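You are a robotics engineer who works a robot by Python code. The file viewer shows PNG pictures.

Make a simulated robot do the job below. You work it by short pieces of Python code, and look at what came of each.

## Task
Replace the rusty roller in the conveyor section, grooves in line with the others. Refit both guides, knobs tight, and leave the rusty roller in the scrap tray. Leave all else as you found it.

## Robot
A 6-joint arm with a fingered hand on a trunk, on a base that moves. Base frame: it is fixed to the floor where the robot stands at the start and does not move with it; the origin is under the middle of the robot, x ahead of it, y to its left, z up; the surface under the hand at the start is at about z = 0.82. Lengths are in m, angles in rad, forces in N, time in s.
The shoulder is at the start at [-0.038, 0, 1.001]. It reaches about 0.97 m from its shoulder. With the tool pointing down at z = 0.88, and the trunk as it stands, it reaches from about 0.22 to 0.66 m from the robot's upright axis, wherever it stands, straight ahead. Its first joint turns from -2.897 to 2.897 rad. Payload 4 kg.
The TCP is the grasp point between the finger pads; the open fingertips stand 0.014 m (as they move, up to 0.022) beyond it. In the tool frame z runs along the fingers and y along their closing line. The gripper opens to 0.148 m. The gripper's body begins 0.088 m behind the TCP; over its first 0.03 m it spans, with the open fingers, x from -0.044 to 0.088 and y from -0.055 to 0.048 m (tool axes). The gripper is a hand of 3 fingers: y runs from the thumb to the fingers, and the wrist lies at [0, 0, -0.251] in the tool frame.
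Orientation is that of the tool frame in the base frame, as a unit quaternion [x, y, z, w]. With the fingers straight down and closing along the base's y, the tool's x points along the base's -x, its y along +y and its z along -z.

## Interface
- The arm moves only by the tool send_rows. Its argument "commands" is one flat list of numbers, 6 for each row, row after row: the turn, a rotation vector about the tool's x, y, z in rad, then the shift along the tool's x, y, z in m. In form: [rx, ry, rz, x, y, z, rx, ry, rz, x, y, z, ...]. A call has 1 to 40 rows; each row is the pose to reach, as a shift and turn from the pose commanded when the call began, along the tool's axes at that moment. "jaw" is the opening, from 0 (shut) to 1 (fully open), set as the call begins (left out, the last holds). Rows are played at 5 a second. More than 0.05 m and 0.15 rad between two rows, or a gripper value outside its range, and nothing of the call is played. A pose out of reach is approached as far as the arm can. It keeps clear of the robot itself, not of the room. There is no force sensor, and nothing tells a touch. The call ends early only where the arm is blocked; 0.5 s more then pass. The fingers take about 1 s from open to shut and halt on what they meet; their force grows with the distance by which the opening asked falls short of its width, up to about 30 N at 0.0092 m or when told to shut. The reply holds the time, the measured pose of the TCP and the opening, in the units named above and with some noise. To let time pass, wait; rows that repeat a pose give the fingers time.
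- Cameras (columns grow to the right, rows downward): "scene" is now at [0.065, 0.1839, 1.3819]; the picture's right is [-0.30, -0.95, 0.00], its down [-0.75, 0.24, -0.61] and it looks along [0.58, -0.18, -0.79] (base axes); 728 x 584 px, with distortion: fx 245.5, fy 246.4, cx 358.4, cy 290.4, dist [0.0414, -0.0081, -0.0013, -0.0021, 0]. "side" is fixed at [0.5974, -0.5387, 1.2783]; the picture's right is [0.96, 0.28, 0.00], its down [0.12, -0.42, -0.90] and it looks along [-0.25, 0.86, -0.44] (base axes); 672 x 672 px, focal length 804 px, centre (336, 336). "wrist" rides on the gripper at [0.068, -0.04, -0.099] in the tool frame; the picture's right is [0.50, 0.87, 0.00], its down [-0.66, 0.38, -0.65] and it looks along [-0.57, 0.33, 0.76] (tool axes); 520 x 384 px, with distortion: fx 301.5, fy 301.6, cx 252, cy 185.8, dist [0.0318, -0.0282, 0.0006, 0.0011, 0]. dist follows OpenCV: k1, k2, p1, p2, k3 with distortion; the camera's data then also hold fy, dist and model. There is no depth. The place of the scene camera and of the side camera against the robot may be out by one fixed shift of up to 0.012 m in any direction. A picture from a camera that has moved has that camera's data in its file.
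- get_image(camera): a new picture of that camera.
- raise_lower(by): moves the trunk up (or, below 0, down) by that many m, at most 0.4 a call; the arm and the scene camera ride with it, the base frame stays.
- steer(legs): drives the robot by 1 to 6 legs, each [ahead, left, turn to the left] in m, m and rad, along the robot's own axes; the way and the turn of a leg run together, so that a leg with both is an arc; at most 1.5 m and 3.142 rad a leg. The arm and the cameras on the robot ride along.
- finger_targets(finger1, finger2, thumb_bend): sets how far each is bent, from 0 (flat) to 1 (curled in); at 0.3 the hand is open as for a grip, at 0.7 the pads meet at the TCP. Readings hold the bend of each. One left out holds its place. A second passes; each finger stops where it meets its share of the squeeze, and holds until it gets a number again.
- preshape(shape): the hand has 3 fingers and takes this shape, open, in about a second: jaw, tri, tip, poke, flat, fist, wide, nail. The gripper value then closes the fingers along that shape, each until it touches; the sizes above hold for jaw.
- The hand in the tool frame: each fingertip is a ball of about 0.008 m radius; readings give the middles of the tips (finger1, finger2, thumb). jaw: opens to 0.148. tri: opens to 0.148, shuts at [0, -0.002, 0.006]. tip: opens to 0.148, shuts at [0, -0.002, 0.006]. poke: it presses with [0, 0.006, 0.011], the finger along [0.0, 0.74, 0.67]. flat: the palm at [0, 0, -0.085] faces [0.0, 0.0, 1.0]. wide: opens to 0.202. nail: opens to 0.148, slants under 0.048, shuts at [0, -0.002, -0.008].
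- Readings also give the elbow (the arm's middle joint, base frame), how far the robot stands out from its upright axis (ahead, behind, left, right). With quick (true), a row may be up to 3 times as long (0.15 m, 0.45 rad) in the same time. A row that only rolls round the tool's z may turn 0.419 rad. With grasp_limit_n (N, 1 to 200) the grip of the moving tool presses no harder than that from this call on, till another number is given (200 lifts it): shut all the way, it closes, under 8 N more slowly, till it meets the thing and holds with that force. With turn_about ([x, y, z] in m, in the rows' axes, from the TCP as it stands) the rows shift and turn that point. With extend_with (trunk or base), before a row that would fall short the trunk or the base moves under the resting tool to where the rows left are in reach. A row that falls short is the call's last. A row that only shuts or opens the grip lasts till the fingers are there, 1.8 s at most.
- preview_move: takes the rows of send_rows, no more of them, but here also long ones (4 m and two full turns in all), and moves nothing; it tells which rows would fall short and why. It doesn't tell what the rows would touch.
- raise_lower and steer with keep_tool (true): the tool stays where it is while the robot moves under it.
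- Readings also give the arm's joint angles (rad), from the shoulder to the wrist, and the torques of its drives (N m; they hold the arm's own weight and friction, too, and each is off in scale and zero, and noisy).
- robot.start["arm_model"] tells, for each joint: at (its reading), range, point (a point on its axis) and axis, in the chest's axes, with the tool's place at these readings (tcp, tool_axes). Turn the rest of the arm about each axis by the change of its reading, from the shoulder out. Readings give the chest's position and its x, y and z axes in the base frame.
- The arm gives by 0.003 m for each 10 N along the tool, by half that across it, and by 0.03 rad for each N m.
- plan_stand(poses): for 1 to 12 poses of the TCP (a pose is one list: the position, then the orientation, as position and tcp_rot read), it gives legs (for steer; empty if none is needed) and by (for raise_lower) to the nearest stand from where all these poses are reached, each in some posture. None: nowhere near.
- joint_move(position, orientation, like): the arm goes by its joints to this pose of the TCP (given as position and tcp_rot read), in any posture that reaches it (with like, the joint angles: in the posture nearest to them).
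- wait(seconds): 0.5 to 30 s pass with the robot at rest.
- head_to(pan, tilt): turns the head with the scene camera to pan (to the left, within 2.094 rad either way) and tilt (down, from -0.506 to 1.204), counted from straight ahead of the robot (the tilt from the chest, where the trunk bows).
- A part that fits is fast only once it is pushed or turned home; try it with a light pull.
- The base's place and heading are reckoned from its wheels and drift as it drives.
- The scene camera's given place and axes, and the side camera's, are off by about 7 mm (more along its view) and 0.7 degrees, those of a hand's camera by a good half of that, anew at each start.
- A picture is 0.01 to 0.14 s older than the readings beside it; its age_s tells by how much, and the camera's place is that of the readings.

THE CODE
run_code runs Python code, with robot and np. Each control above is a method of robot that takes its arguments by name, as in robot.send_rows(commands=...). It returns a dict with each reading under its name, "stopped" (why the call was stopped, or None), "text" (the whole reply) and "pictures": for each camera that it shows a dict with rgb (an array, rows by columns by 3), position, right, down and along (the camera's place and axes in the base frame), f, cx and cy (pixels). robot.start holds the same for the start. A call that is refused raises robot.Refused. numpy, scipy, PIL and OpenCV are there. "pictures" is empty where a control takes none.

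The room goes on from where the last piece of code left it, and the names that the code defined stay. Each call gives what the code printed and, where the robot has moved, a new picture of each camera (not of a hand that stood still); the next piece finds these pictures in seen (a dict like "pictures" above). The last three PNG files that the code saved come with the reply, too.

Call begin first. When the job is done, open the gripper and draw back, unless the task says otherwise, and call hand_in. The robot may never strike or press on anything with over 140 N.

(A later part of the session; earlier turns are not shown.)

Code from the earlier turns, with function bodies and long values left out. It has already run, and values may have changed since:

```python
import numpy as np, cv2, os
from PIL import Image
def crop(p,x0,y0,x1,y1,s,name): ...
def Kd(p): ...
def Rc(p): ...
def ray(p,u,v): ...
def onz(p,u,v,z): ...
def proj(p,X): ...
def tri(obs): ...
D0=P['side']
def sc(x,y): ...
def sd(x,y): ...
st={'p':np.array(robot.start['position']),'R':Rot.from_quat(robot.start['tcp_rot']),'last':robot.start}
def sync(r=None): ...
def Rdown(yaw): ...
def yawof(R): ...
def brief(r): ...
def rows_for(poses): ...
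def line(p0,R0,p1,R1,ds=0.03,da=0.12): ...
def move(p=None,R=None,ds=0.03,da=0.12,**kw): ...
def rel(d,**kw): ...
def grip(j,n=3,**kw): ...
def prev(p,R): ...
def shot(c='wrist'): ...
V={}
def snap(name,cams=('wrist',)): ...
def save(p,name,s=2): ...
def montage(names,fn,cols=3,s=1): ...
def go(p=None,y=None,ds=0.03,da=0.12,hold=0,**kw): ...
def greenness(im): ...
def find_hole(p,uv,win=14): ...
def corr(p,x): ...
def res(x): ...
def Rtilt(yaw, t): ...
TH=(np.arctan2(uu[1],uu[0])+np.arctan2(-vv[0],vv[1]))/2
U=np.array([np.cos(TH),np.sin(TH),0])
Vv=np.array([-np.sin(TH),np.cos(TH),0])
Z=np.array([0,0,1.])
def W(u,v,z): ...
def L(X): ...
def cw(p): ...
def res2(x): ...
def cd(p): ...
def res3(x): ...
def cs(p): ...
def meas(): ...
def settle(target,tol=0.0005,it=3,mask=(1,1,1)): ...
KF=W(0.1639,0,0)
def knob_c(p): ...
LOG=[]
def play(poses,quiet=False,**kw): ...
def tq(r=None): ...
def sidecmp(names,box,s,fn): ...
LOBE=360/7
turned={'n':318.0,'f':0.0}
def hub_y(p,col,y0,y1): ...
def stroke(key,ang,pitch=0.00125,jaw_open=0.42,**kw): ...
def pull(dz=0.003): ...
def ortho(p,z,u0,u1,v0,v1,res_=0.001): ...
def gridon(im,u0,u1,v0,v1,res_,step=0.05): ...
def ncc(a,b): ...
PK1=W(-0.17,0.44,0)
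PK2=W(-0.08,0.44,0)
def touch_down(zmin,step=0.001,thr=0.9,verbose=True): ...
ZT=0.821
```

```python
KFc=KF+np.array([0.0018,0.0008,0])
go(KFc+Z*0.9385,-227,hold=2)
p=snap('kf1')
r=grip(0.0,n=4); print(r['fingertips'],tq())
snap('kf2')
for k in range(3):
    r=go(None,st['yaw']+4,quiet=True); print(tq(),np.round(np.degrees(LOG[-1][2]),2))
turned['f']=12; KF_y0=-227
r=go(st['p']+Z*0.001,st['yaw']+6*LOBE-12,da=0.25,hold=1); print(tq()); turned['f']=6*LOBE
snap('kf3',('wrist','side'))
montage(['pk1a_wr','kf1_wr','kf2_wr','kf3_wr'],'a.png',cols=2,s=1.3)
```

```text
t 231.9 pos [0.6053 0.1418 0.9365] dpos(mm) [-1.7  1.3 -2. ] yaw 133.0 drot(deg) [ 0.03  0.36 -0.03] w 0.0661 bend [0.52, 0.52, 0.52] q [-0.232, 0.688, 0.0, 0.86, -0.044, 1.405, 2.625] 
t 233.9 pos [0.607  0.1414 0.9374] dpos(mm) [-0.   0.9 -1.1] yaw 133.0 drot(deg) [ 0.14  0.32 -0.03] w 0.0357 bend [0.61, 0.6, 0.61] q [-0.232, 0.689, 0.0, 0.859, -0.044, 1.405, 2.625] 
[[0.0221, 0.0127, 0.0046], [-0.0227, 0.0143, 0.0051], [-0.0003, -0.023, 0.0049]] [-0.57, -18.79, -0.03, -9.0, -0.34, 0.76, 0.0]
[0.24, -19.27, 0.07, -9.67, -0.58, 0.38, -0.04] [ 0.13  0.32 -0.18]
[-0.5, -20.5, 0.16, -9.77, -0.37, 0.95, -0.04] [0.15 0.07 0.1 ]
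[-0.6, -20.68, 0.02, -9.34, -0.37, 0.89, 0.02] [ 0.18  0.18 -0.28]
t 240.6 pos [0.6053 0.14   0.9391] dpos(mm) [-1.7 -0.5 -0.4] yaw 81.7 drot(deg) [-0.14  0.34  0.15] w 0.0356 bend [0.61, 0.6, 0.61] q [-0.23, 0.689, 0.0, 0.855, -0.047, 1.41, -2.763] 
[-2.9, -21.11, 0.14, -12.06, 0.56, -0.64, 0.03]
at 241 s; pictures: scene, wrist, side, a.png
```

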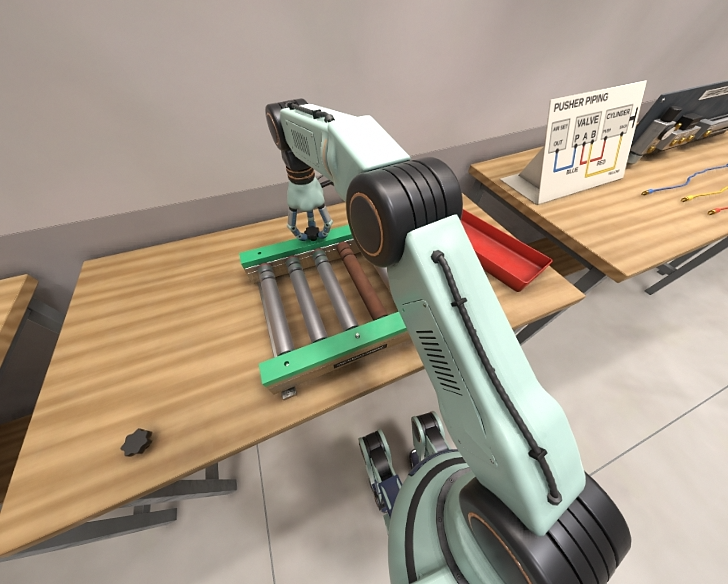

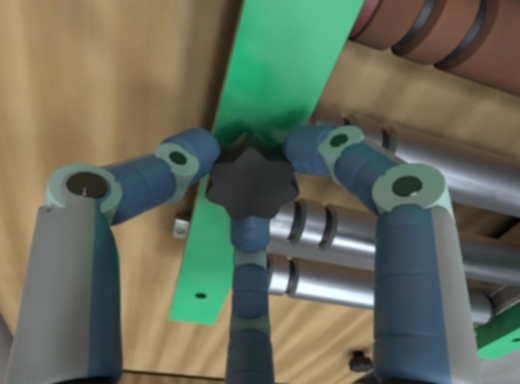

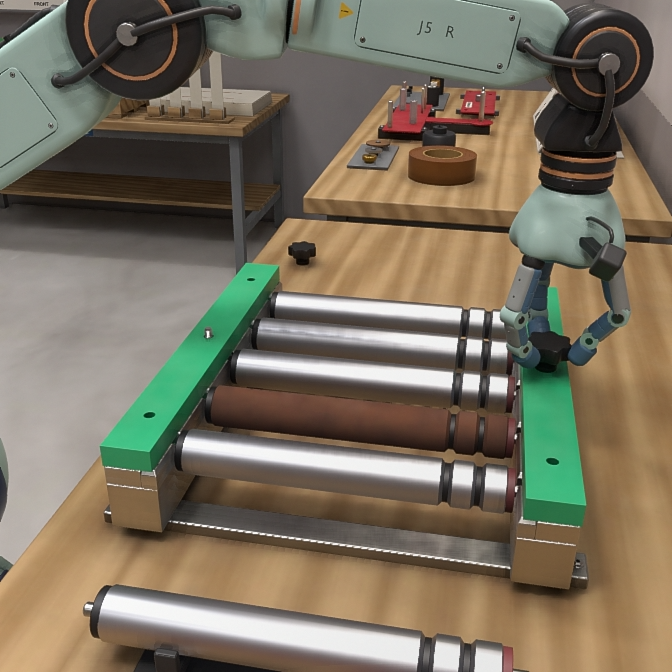

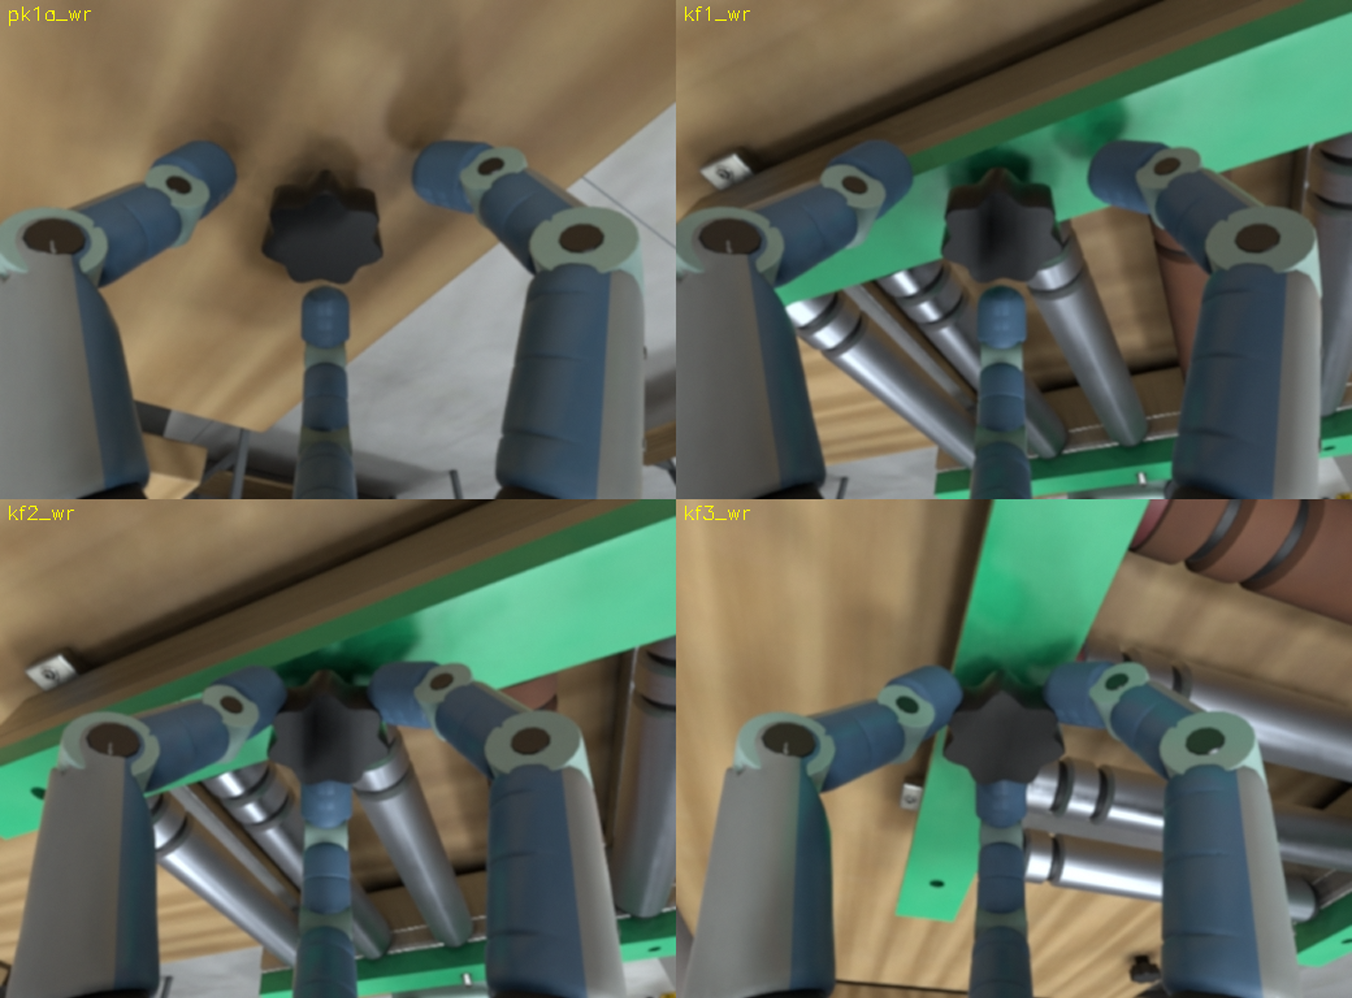

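```python
free=False
for i in range(3):
    stroke('f',6*LOBE)
    c=pull(0.004)
    if c['dz']>2.2: free=True;break
if not free:
    grip(0.42,n=2,quiet=True); go(None,st['yaw']-6*LOBE,da=0.4,quiet=True); r=grip(0.0,n=3,quiet=True)
    for k in range(6):
        go(st['p']+Z*0.00018,st['yaw']+LOBE,da=0.14,hold=1,quiet=True); turned['f']+=LOBE; print(turned['f'])
        c=pull(0.004)
        if c['dz']>2.2: free=True;break
print(free,st['p'],st['yaw'])
sidecmp([D0,c],(505,300,595,400),6,'b.png')
```

```text
grip 0.0373 [-0.97, -19.15, 0.08, -9.62, -0.18, 0.31, 0.01]
t 252.7 pos [0.6055 0.1399 0.9391] dpos(mm) [-1.5 -0.6 -1.5] yaw 81.7 drot(deg) [0.1  0.24 0.08] w 0.0368 bend [0.61, 0.61, 0.6] q [-0.23, 0.686, 0.0, 0.864, -0.044, 1.403, -2.761] 
[-2.92, -19.6, 0.06, -11.24, 0.62, -0.62, -0.03]
turned {'n': 1552.2857142857142, 'f': 617.1428571428571}
pull: dz 0.4 dtq [-0.43 -3.92 -0.06 -2.9   0.02 -0.26  0.02]
grip 0.0377 [-1.56, -19.12, 0.07, -10.06, 0.03, 0.06, 0.02]
t 265.9 pos [0.6055 0.1386 0.9399] dpos(mm) [-1.5 -1.9 -1.7] yaw 81.8 drot(deg) [-0.21  0.42  0.24] w 0.0385 bend [0.61, 0.61, 0.6] q [-0.232, 0.689, 0.0, 0.85, -0.047, 1.417, -2.761] 
[-2.95, -19.68, 0.15, -11.08, 0.58, -0.51, 0.03]
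turned {'n': 1552.2857142857142, 'f': 925.7142857142857}
pull: dz 0.4 dtq [-0.26 -3.55 -0.22 -2.71  0.01 -0.04 -0.04]
grip 0.0362 [-1.05, -18.58, -0.04, -9.35, -0.1, 0.3, 0.0]
t 278.5 pos [0.6065 0.1387 0.9418] dpos(mm) [-0.5 -1.8 -0.9] yaw 81.6 drot(deg) [-0.14  0.34 -0.01] w 0.0367 bend [0.62, 0.6, 0.61] q [-0.232, 0.691, 0.0, 0.846, -0.047, 1.421, -2.759] 
[-3.7, -19.4, 0.08, -10.21, 1.03, -0.51, 0.02]
turned {'n': 1552.2857142857142, 'f': 1234.2857142857142}
pull: dz 0.4 dtq [ 0.73 -3.35 -0.03 -2.94 -0.3   0.19 -0.05]
1285.7142857142856
pull: dz 0.4 dtq [-0.36 -4.27  0.1  -3.25 -0.02 -0.24  0.01]
1337.1428571428569
pull: dz 0.4 dtq [-0.23 -3.89 -0.11 -2.45 -0.03  0.07  0.  ]
1388.5714285714282
pull: dz 0.3 dtq [ 0.52 -2.93  0.02 -2.6  -0.15  0.04 -0.03]
1439.9999999999995
pull: dz 0.4 dtq [ 0.61 -3.63 -0.04 -3.16 -0.34  0.47 -0.02]
1491.4285714285709
pull: dz 3.5 dtq [ 2.26 -0.13 -0.15  0.9  -0.78  0.81  0.01]
True [0.607  0.1405 0.9436] 30.142857142857167
at 301 s; pictures: scene, wrist, side, b.png
```

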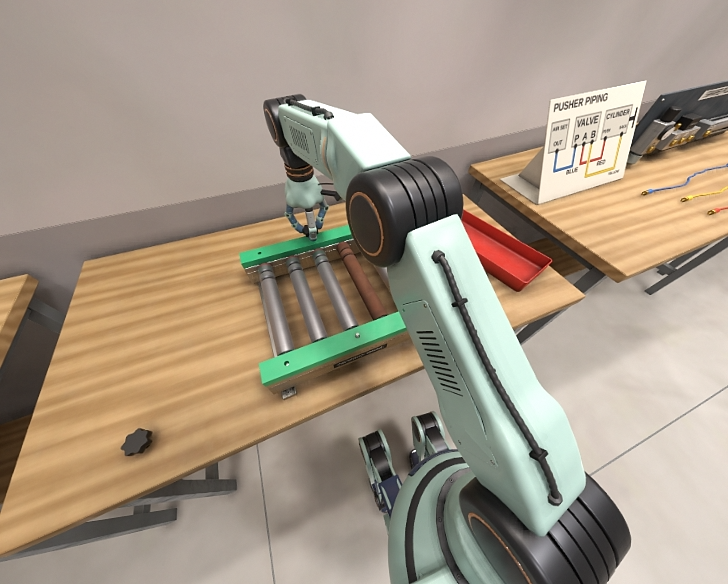

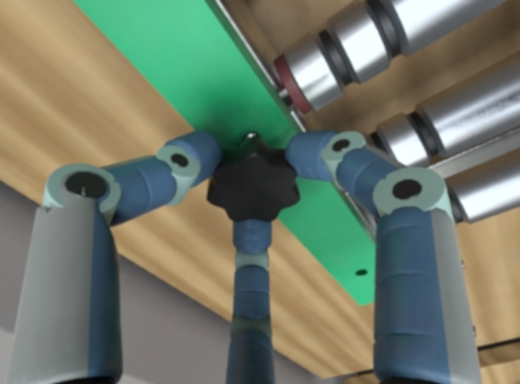

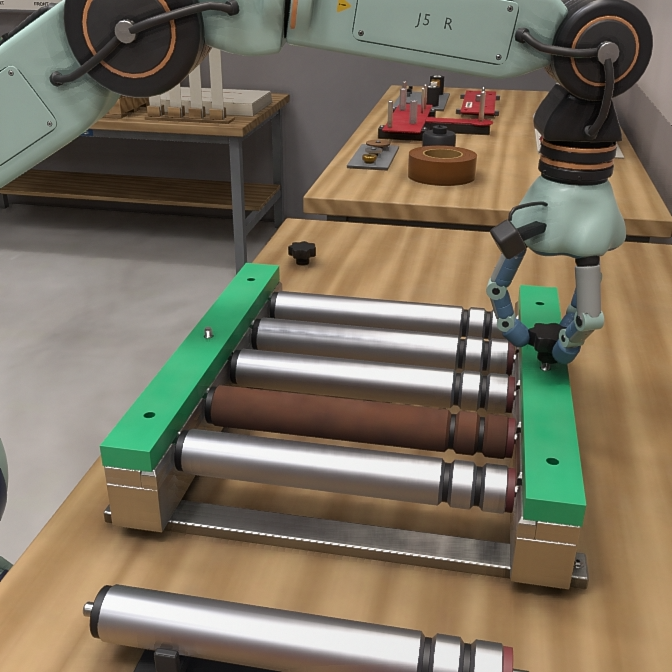

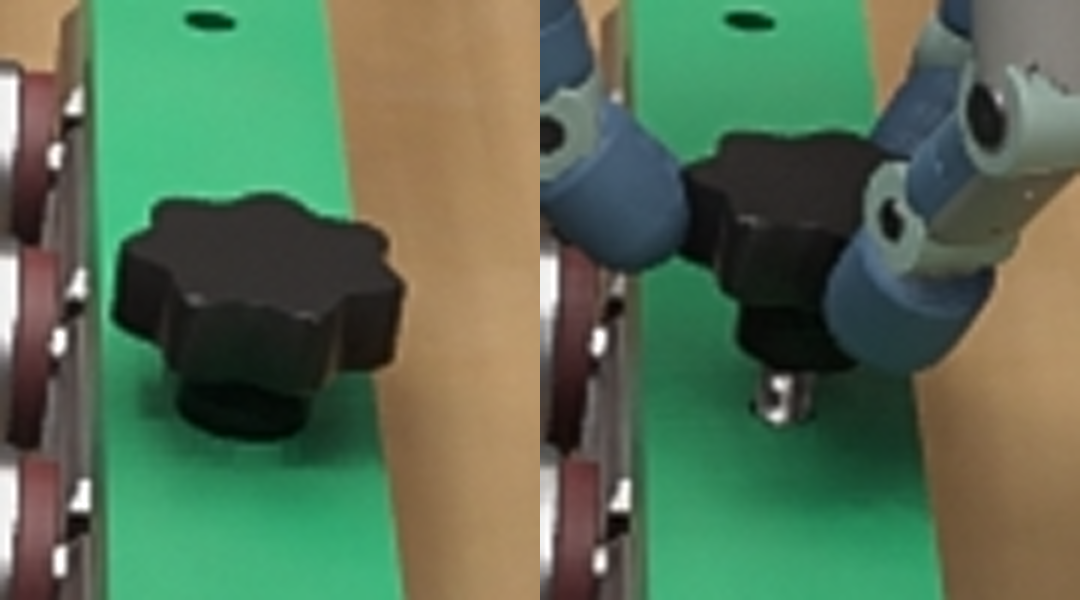

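```python
print(tq(), meas()-st['p'])
go(st['p']+Z*0.035,ds=0.008,hold=1); print(tq())
snap('kf4',('wrist','side'))
go(PK2+Z*0.978,98,ds=0.03,quiet=True)
go(PK2+Z*0.853,ds=0.02,hold=1); print(tq())
print(touch_down(0.840,thr=1.2))
```

```text
[-0.94, -15.98, 0.12, -7.29, -0.06, 0.04, -0.01] [0.0003 0.0009 0.0022]
t 302.8 pos [0.6064 0.1399 0.9776] dpos(mm) [-0.6 -0.6 -1. ] yaw 30.4 drot(deg) [-0.25  0.05  0.24] w 0.0372 bend [0.61, 0.6, 0.61] q [-0.237, 0.686, 0.0, 0.749, -0.051, 1.517, -1.864] 
[-1.33, -18.25, 0.1, -9.27, -0.08, 0.0, 0.0]
t 308.4 pos [0.3232 0.5568 0.8531] dpos(mm) [0.2 0.7 0.1] yaw 97.9 drot(deg) [ 0.32  0.02 -0.13] w 0.0372 bend [0.61, 0.6, 0.61] q [-1.03, 0.838, 0.0, 0.991, -0.176, 1.213, -2.196] 
[-4.19, -19.16, -0.02, -8.57, -0.11, -0.16, 0.01]
0.852 [0.1 0.5 1.1] [-0.02 -0.18  0.11  0.11 -0.01 -0.02  0.  ]
0.851 [-0.7  0.2 -0.4] [-0.   -0.19  0.1   0.16  0.01 -0.01 -0.01]
0.85 [ 0.2 -0.   0.5] [-0.03 -0.14  0.02  0.15  0.   -0.01  0.01]
0.849 [-1.5 -0.2 -0.9] [ 0.01 -0.05  0.16  0.13 -0.01 -0.02  0.  ]
0.848 [-1.5 -0.1  0.2] [ 0.06 -0.07  0.02  0.01 -0.01 -0.01  0.01]
0.847 [-1.  -0.3  1. ] [ 0.19  0.08  0.   -0.2   0.04 -0.06 -0.03]
0.846 [-1.2  1.  -0.3] [ 0.12 -0.12  0.17  0.22 -0.03 -0.1   0.  ]
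0.845 [-1.5  0.7 -0.2] [-0.24 -0.39  0.03 -0.3   0.    0.06  0.  ]
0.844 [-1.5  0.7  0.6] [ 0.36  0.96  0.    0.68  0.07  0.1  -0.02]
True
at 314 s; pictures: scene, wrist, side
```

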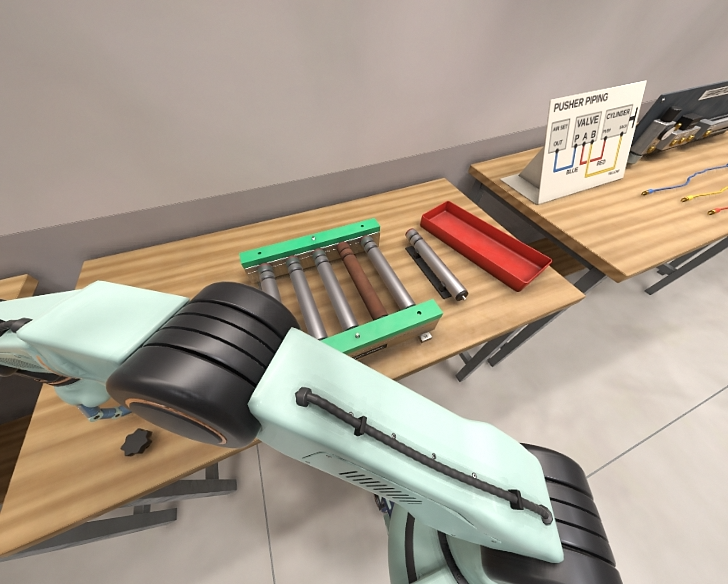

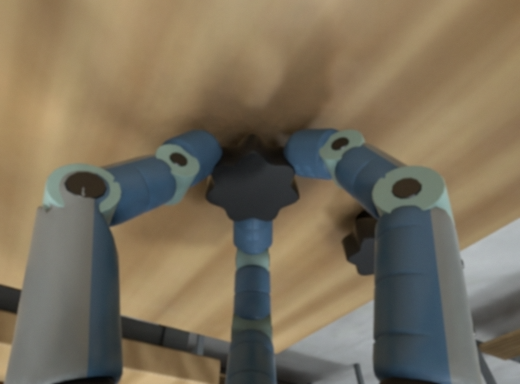

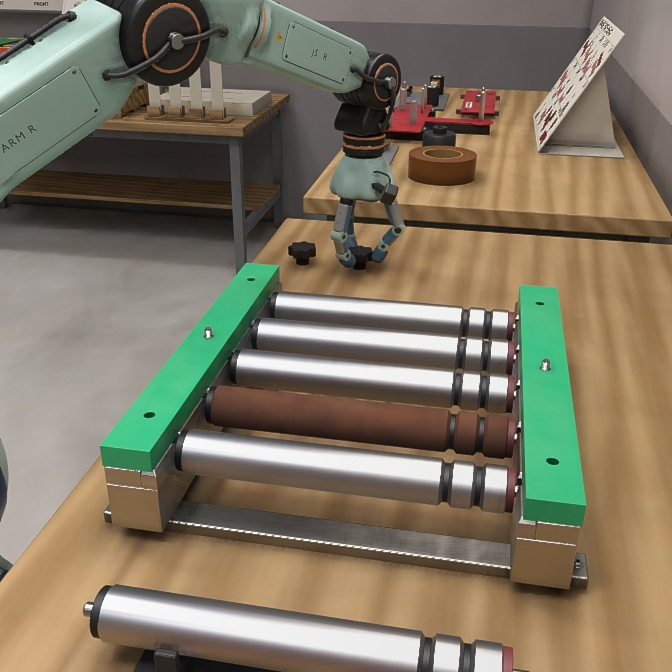

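```python
go(PK2+Z*0.845,quiet=True)
grip(0.29,n=2,quiet=True); grip(0.42,n=2,quiet=True)
PK2_yaw=st['yaw']
p=snap('pk2a')
go(PK2+Z*0.90,ds=0.02,quiet=True); snap('pk2b')
go(PK2+Z*0.975,quiet=True)
Dn=snap('noknob',('side','scene'))
def onv(p,u_,v_,vplane):
    o,r=ray(p,u_,v_); t=(vplane-L(o)[1])/(r@Vv); return L(o+r*t)
def onu(p,u_,v_,uplane):
    o,r=ray(p,u_,v_); t=(uplane-L(o)[0])/(r@U); return L(o+r*t)
q=cd(D0)
for nm,xy in [('n top out',(96,494)),('n bot out',(100,541)),('n top in',(217,510)),('n bot in',(220,554)),('f top in',(1118,621)),('f bot in',(1113,671)),('f top out',(1262,636)),('f bot out',(1255,685))]:
    print(nm,onv(q,*sd(*xy)[1:],-0.2))
for nm,xy in [('rail n bot out',(127,691)),('rail n bot in',(245,700)),('rail f bot in',(1082,823)),('rail f bot out',(1222,838))]:
    o=sd(*xy); print(nm,L(onz(q,o[1],o[2],ZT+0.006)),L(onz(q,o[1],o[2],ZT)))
for nm,xy in [('r0 top',(600,490)),('r0 bot',(600,594))]:
    print(nm,onv(q,*sd(*xy)[1:],-0.15))
for nm,xy in [('r1 top',(600,374)),('r1 bot',(600,470))]:
    print(nm,onv(q,*sd(*xy)[1:],-0.075))
box=(-0.2,0.0,-0.2,0.1)
Image.fromarray(gridon(ortho(cw(V['t1_wr']),0.887,*box,0.00025),*box,0.00025,0.025)).save('a.png')
crop(Dn,470,330,600,540,6,'b.png')
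```

```text
n top out [-0.1838 -0.2     0.9118]
n bot out [-0.1849 -0.2     0.8929]
n top in [-0.142  -0.2     0.9114]
n bot in [-0.1427 -0.2     0.8939]
f top in [ 0.143  -0.2     0.9117]
f bot in [ 0.1437 -0.2     0.8929]
f top out [ 0.1845 -0.2     0.9127]
f bot out [ 0.1851 -0.2     0.8945]
rail n bot out [-0.1851 -0.1966  0.827 ] [-0.1888 -0.1901  0.821 ]
rail n bot in [-0.1432 -0.1929  0.827 ] [-0.1464 -0.1863  0.821 ]
rail f bot in [ 0.1414 -0.1951  0.827 ] [ 0.142  -0.1886  0.821 ]
rail f bot out [ 0.1851 -0.1929  0.827 ] [ 0.1863 -0.1864  0.821 ]
r0 top [-0.0266 -0.15    0.9017]
r0 bot [-0.0268 -0.15    0.8582]
r1 top [-0.0434 -0.075   0.9012]
r1 bot [-0.0436 -0.075   0.8584]
at 319 s; pictures: scene, wrist, side, a.png, b.png
```

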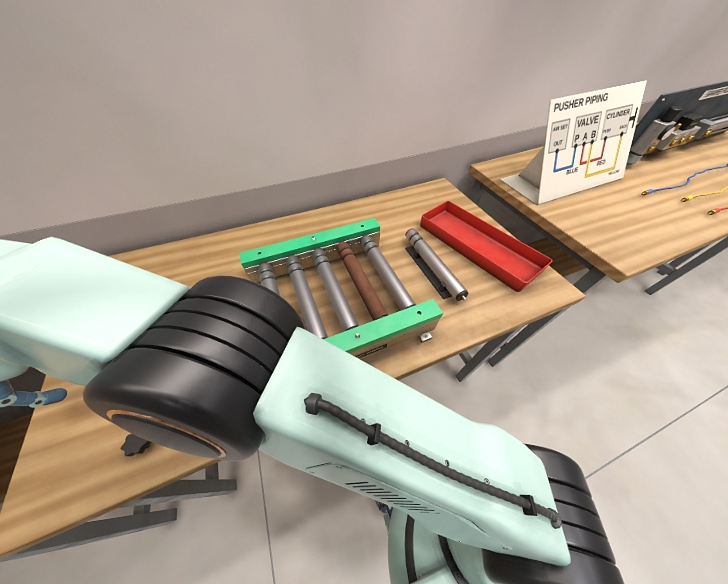

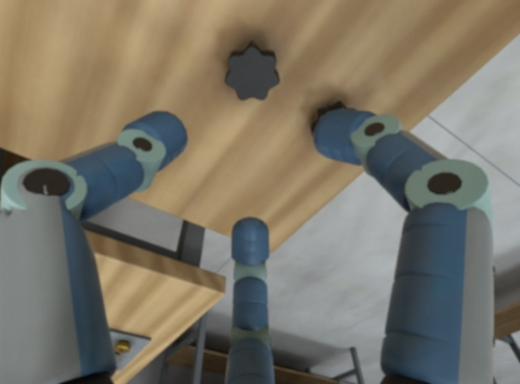

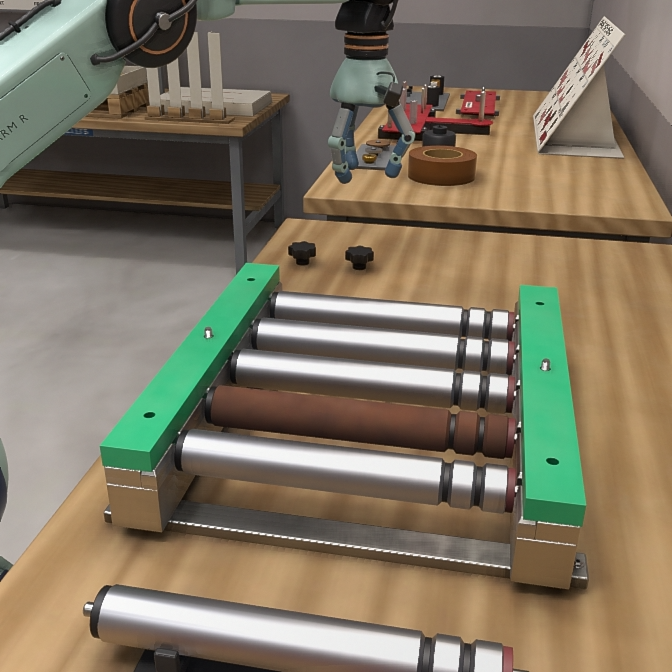

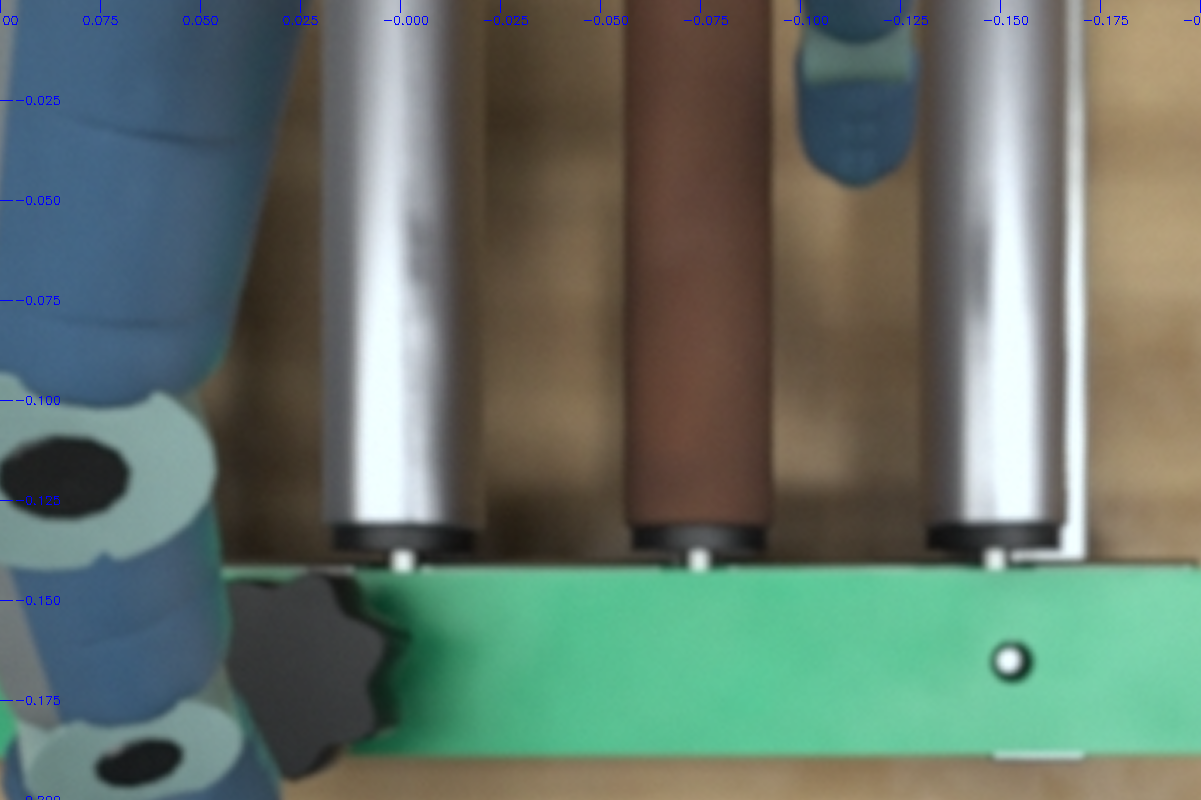

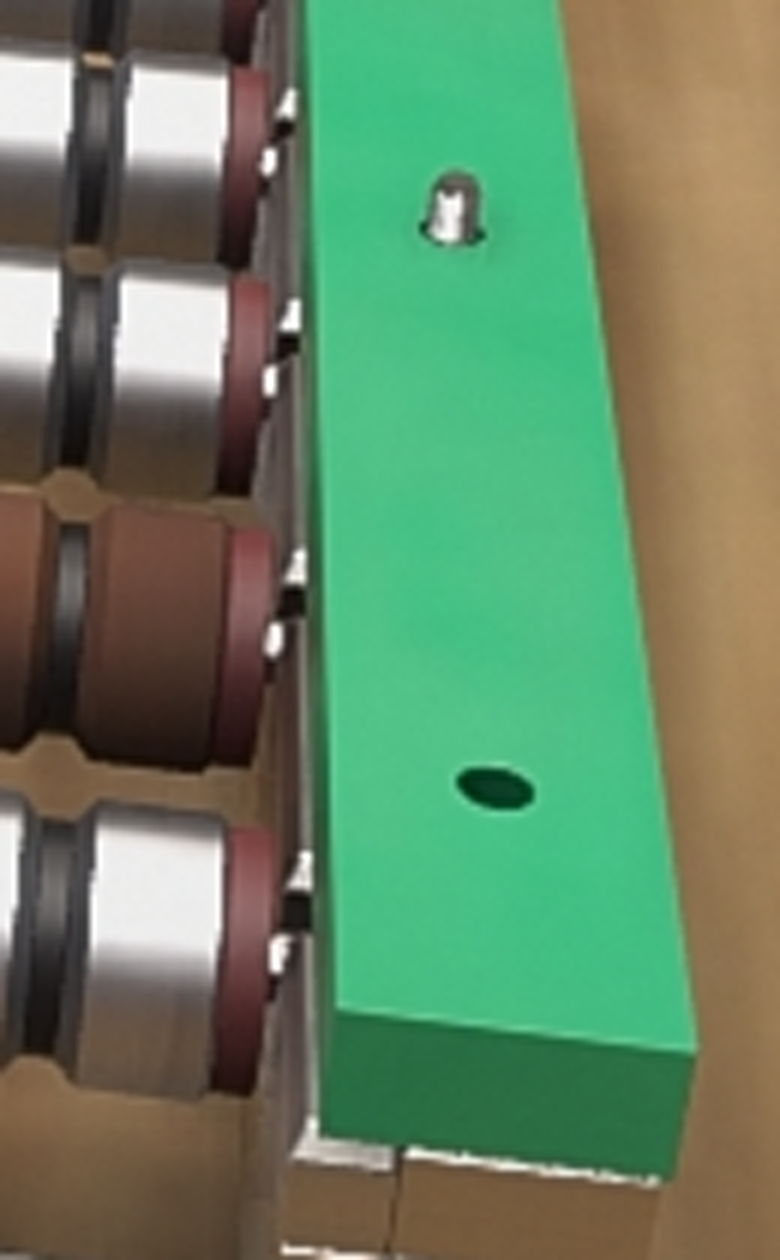

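```python
THd=np.degrees(TH)
GN=W(-0.1639+0.0097,0,0)+np.array([0.0005,-0.0003,0]); GN_y=THd-90
go(GN+Z*0.975,GN_y,da=0.14,jaw=0.65,quiet=True)
go(GN+Z*0.93,ds=0.02,hold=1,quiet=True); snap('gn0')
go(GN+Z*0.909,ds=0.007,hold=1); print(tq())
p=snap('gn1',('wrist','side'))
save(p,'a.png'); crop(V['gn1_si'],130,230,310,400,5,'b.png')
```

```text
t 325.9 pos [0.2882 0.112  0.9099] dpos(mm) [-0.7  1.   0.9] yaw -84.5 drot(deg) [-0.01  0.16  0.39] w 0.0957 bend [0.44, 0.44, 0.45] q [-0.368, -0.106, 0.0, 2.251, -0.094, 0.813, 0.333] 
[-0.63, -7.83, 0.06, -7.52, 0.02, 0.04, -0.01]
at 326 s; pictures: scene, wrist, side, a.png, b.png
```

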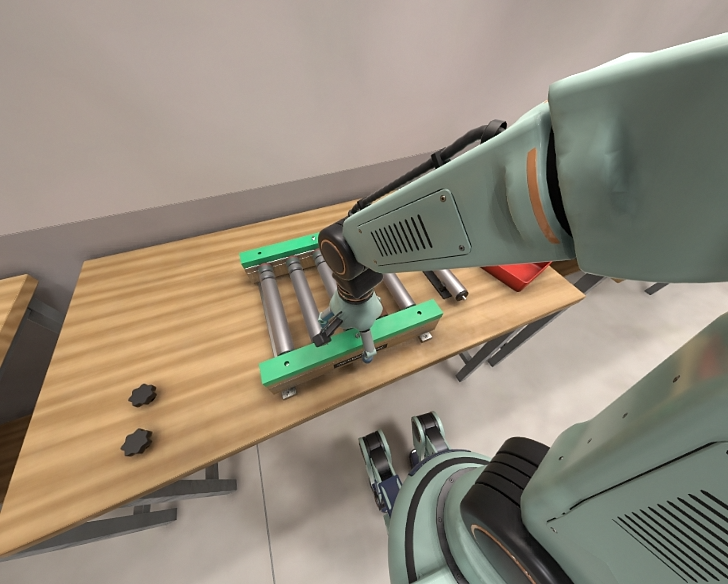

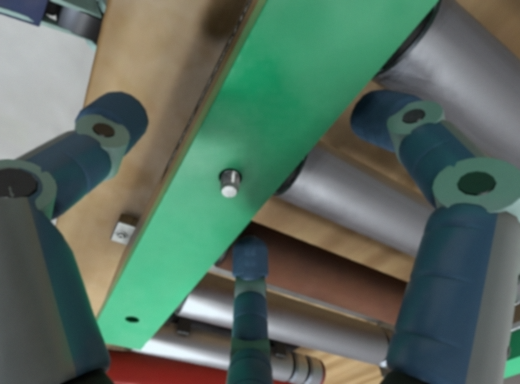

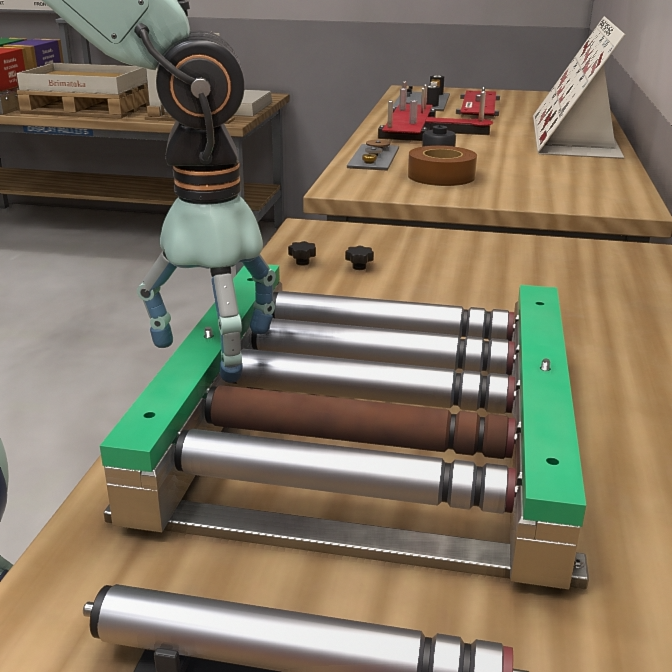

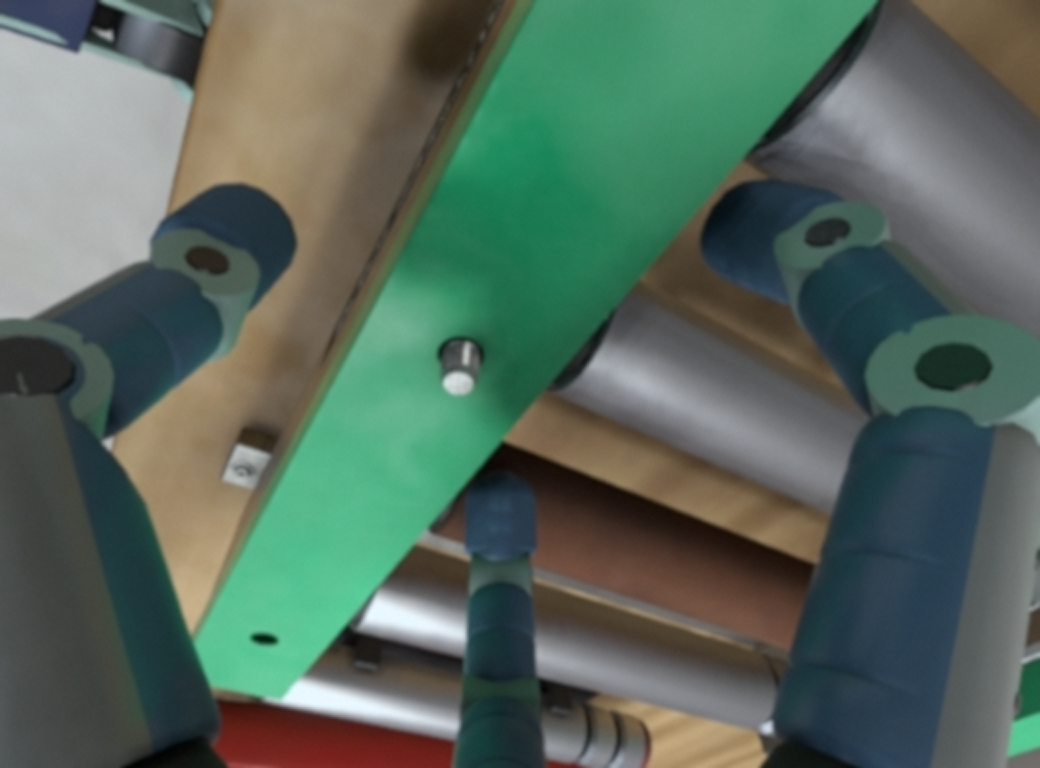

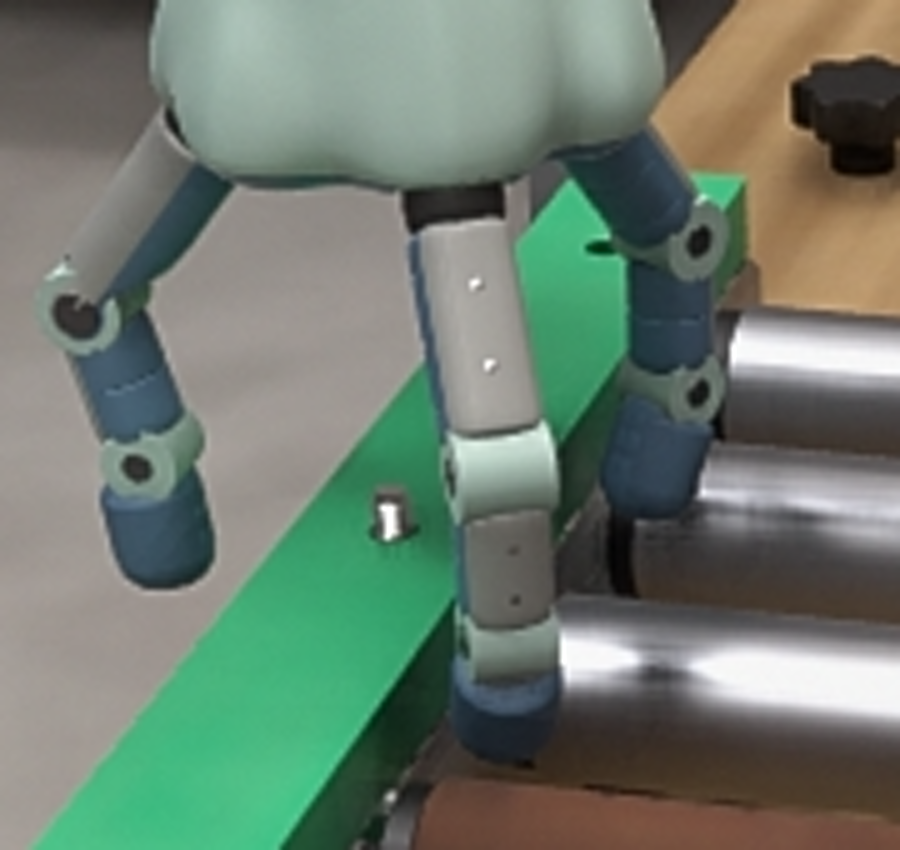

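```python
r=grip(0.0,n=5); print(r['fingertips'],tq())
snap('gn2',('wrist','side'))
r=go(st['p']+Z*0.004,ds=0.002,hold=2); print(r['fingertips'],tq())
p=snap('gn3',('wrist','side'))
montage(['gn2_wr','gn3_wr'],'a.png',cols=2,s=1.5)
sidecmp(['gn2_si','gn3_si'],(90,230,310,500),3.3,'b.png')
```

```text
t 328.6 pos [0.2871 0.1125 0.9099] dpos(mm) [-1.8  1.5  0.9] yaw -84.7 drot(deg) [0.24 0.09 0.14] w 0.0529 bend [0.58, 0.54, 0.54] q [-0.368, -0.106, 0.0, 2.251, -0.093, 0.815, 0.333] 
[[0.0247, 0.0167, 0.0077], [-0.032, 0.0188, 0.0058], [-0.0008, -0.0389, 0.0059]] [-0.45, -7.51, 0.07, -6.35, -0.04, 0.41, -0.03]
t 329.9 pos [0.29   0.1122 0.9134] dpos(mm) [1.1 1.2 0.4] yaw -84.9 drot(deg) [ 0.25 -0.07 -0.02] w 0.0466 bend [0.61, 0.54, 0.54] q [-0.367, -0.112, 0.0, 2.244, -0.091, 0.824, 0.33] 
[[0.0181, 0.0152, 0.0097], [-0.032, 0.0188, 0.0058], [0.0, -0.0401, 0.0067]] [0.12, -7.46, 0.05, -5.23, -0.34, 1.22, -0.06]
at 330 s; pictures: scene, wrist, side, a.png, b.png
```

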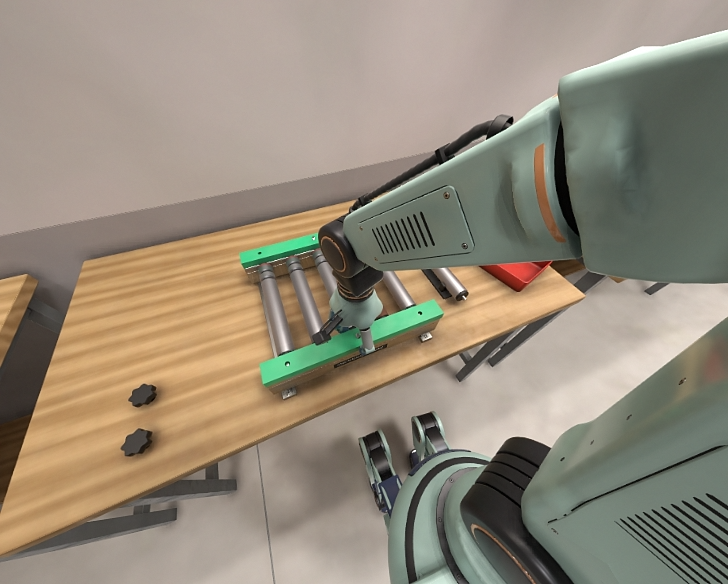

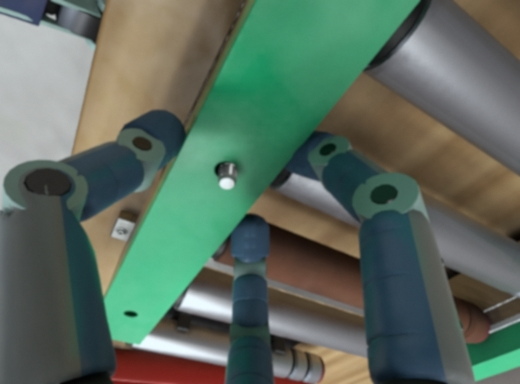

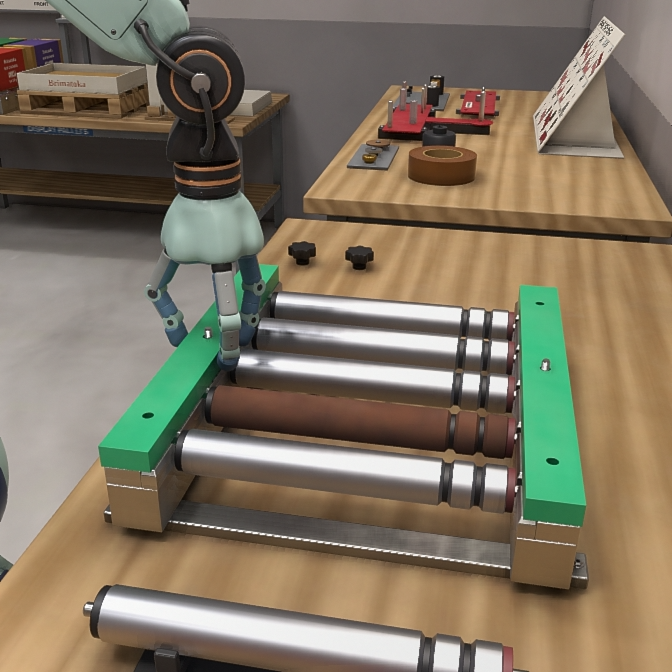

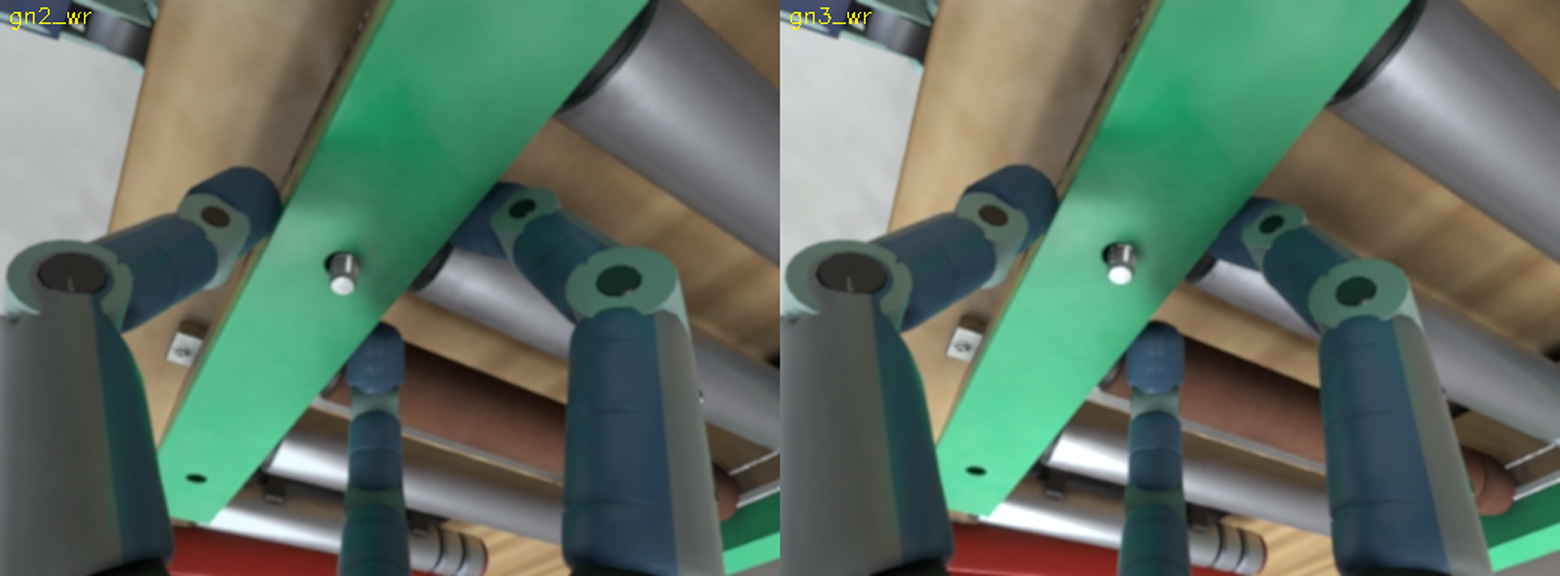

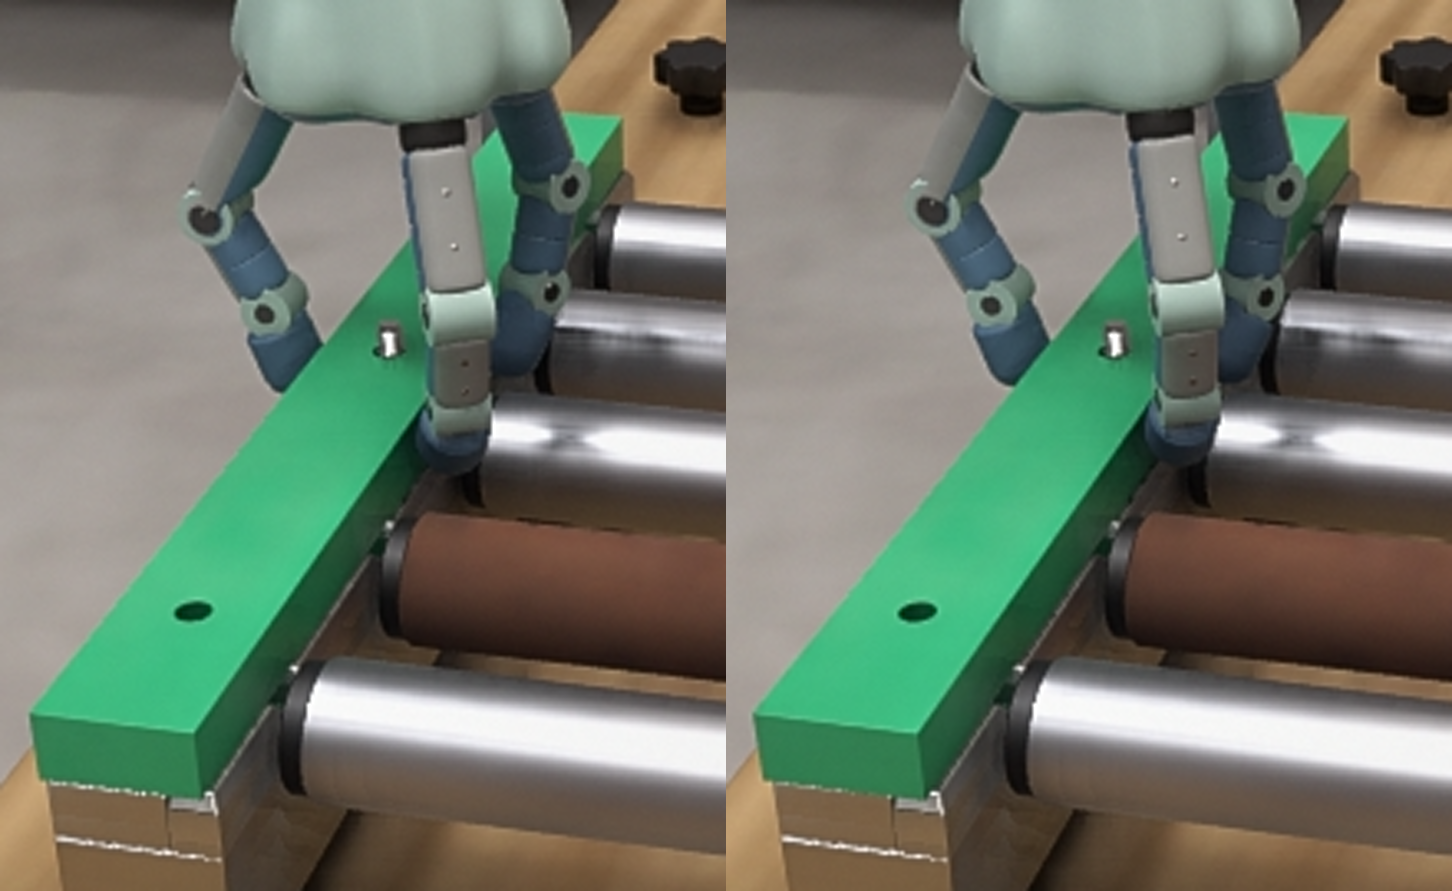

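```python
r=grip(0.58,n=3); print(r['fingertips'],tq())
r=go(GN+Z*0.909,hold=1); print(tq())
for j in [0.45,0.41,0.38,0.35,0.32]:
    r=grip(j,n=3,quiet=True); print(j,r['grip_width'],r['bend'],r['fingertips'],tq())
snap('gn2',('wrist','side'))
r=go(st['p']+Z*0.004,ds=0.002,hold=2); print(r['fingertips'],tq())
p=snap('gn3',('wrist','side'))
montage(['gn2_wr','gn3_wr'],'a.png',cols=2,s=1.5)
sidecmp(['gn2_si','gn3_si'],(90,230,310,500),3.3,'b.png')
```

```text
t 331.0 pos [0.2881 0.1108 0.9135] dpos(mm) [-0.8 -0.2  0.5] yaw -84.6 drot(deg) [0.08 0.08 0.3 ] w 0.0859 bend [0.47, 0.47, 0.47] q [-0.365, -0.113, 0.0, 2.246, -0.093, 0.827, 0.328] 
[[0.0435, 0.0247, 0.0061], [-0.0438, 0.0255, 0.0051], [-0.0001, -0.0506, 0.0056]] [-0.72, -7.29, 0.09, -7.47, -0.03, -0.05, 0.01]
t 331.5 pos [0.288  0.1101 0.9097] dpos(mm) [-0.9 -0.9  0.7] yaw -84.6 drot(deg) [0.08 0.08 0.3 ] w 0.0856 bend [0.47, 0.47, 0.47] q [-0.365, -0.105, 0.0, 2.251, -0.093, 0.813, 0.328] 
[-0.49, -7.65, 0.07, -7.23, -0.06, -0.07, 0.03]
0.45 0.0647 [0.52, 0.53, 0.53] [[0.0347, 0.0208, 0.0064], [-0.0355, 0.0209, 0.0062], [0.0, -0.0413, 0.0063]] [-0.64, -7.19, 0.1, -7.54, -0.01, -0.04, 0.01]
0.41 0.0616 [0.54, 0.54, 0.53] [[0.0331, 0.0184, 0.0068], [-0.0329, 0.0186, 0.0061], [-0.0004, -0.039, 0.0062]] [-0.73, -7.46, -0.03, -7.64, -0.03, -0.04, 0.02]
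0.38 0.0548 [0.57, 0.57, 0.54] [[0.0272, 0.0168, 0.0049], [-0.0287, 0.0172, 0.0041], [0.0006, -0.037, 0.0062]] [-0.84, -7.29, 0.04, -7.08, -0.1, -0.22, 0.03]
0.35 0.053 [0.58, 0.58, 0.54] [[0.0267, 0.0165, 0.0056], [-0.0262, 0.0168, 0.0052], [0.0006, -0.037, 0.0062]] [-0.85, -7.7, 0.06, -6.6, -0.09, 0.07, 0.03]
0.32 0.0521 [0.6, 0.6, 0.54] [[0.0237, 0.0149, 0.0042], [-0.0227, 0.0154, 0.0046], [0.0006, -0.037, 0.0062]] [-1.02, -7.93, 0.08, -6.67, -0.01, 0.33, 0.02]
t 339.0 pos [0.2885 0.1115 0.9132] dpos(mm) [-0.4  0.5  0.2] yaw -84.6 drot(deg) [ 0.08 -0.08  0.23] w 0.0518 bend [0.6, 0.6, 0.54] q [-0.367, -0.112, 0.0, 2.246, -0.094, 0.822, 0.33] 
[[0.0241, 0.0151, 0.0053], [-0.0227, 0.0154, 0.0046], [0.0006, -0.037, 0.0062]] [-1.13, -8.23, 0.01, -6.77, 0.27, 0.69, 0.01]
at 339 s; pictures: scene, wrist, side, a.png, b.png
```

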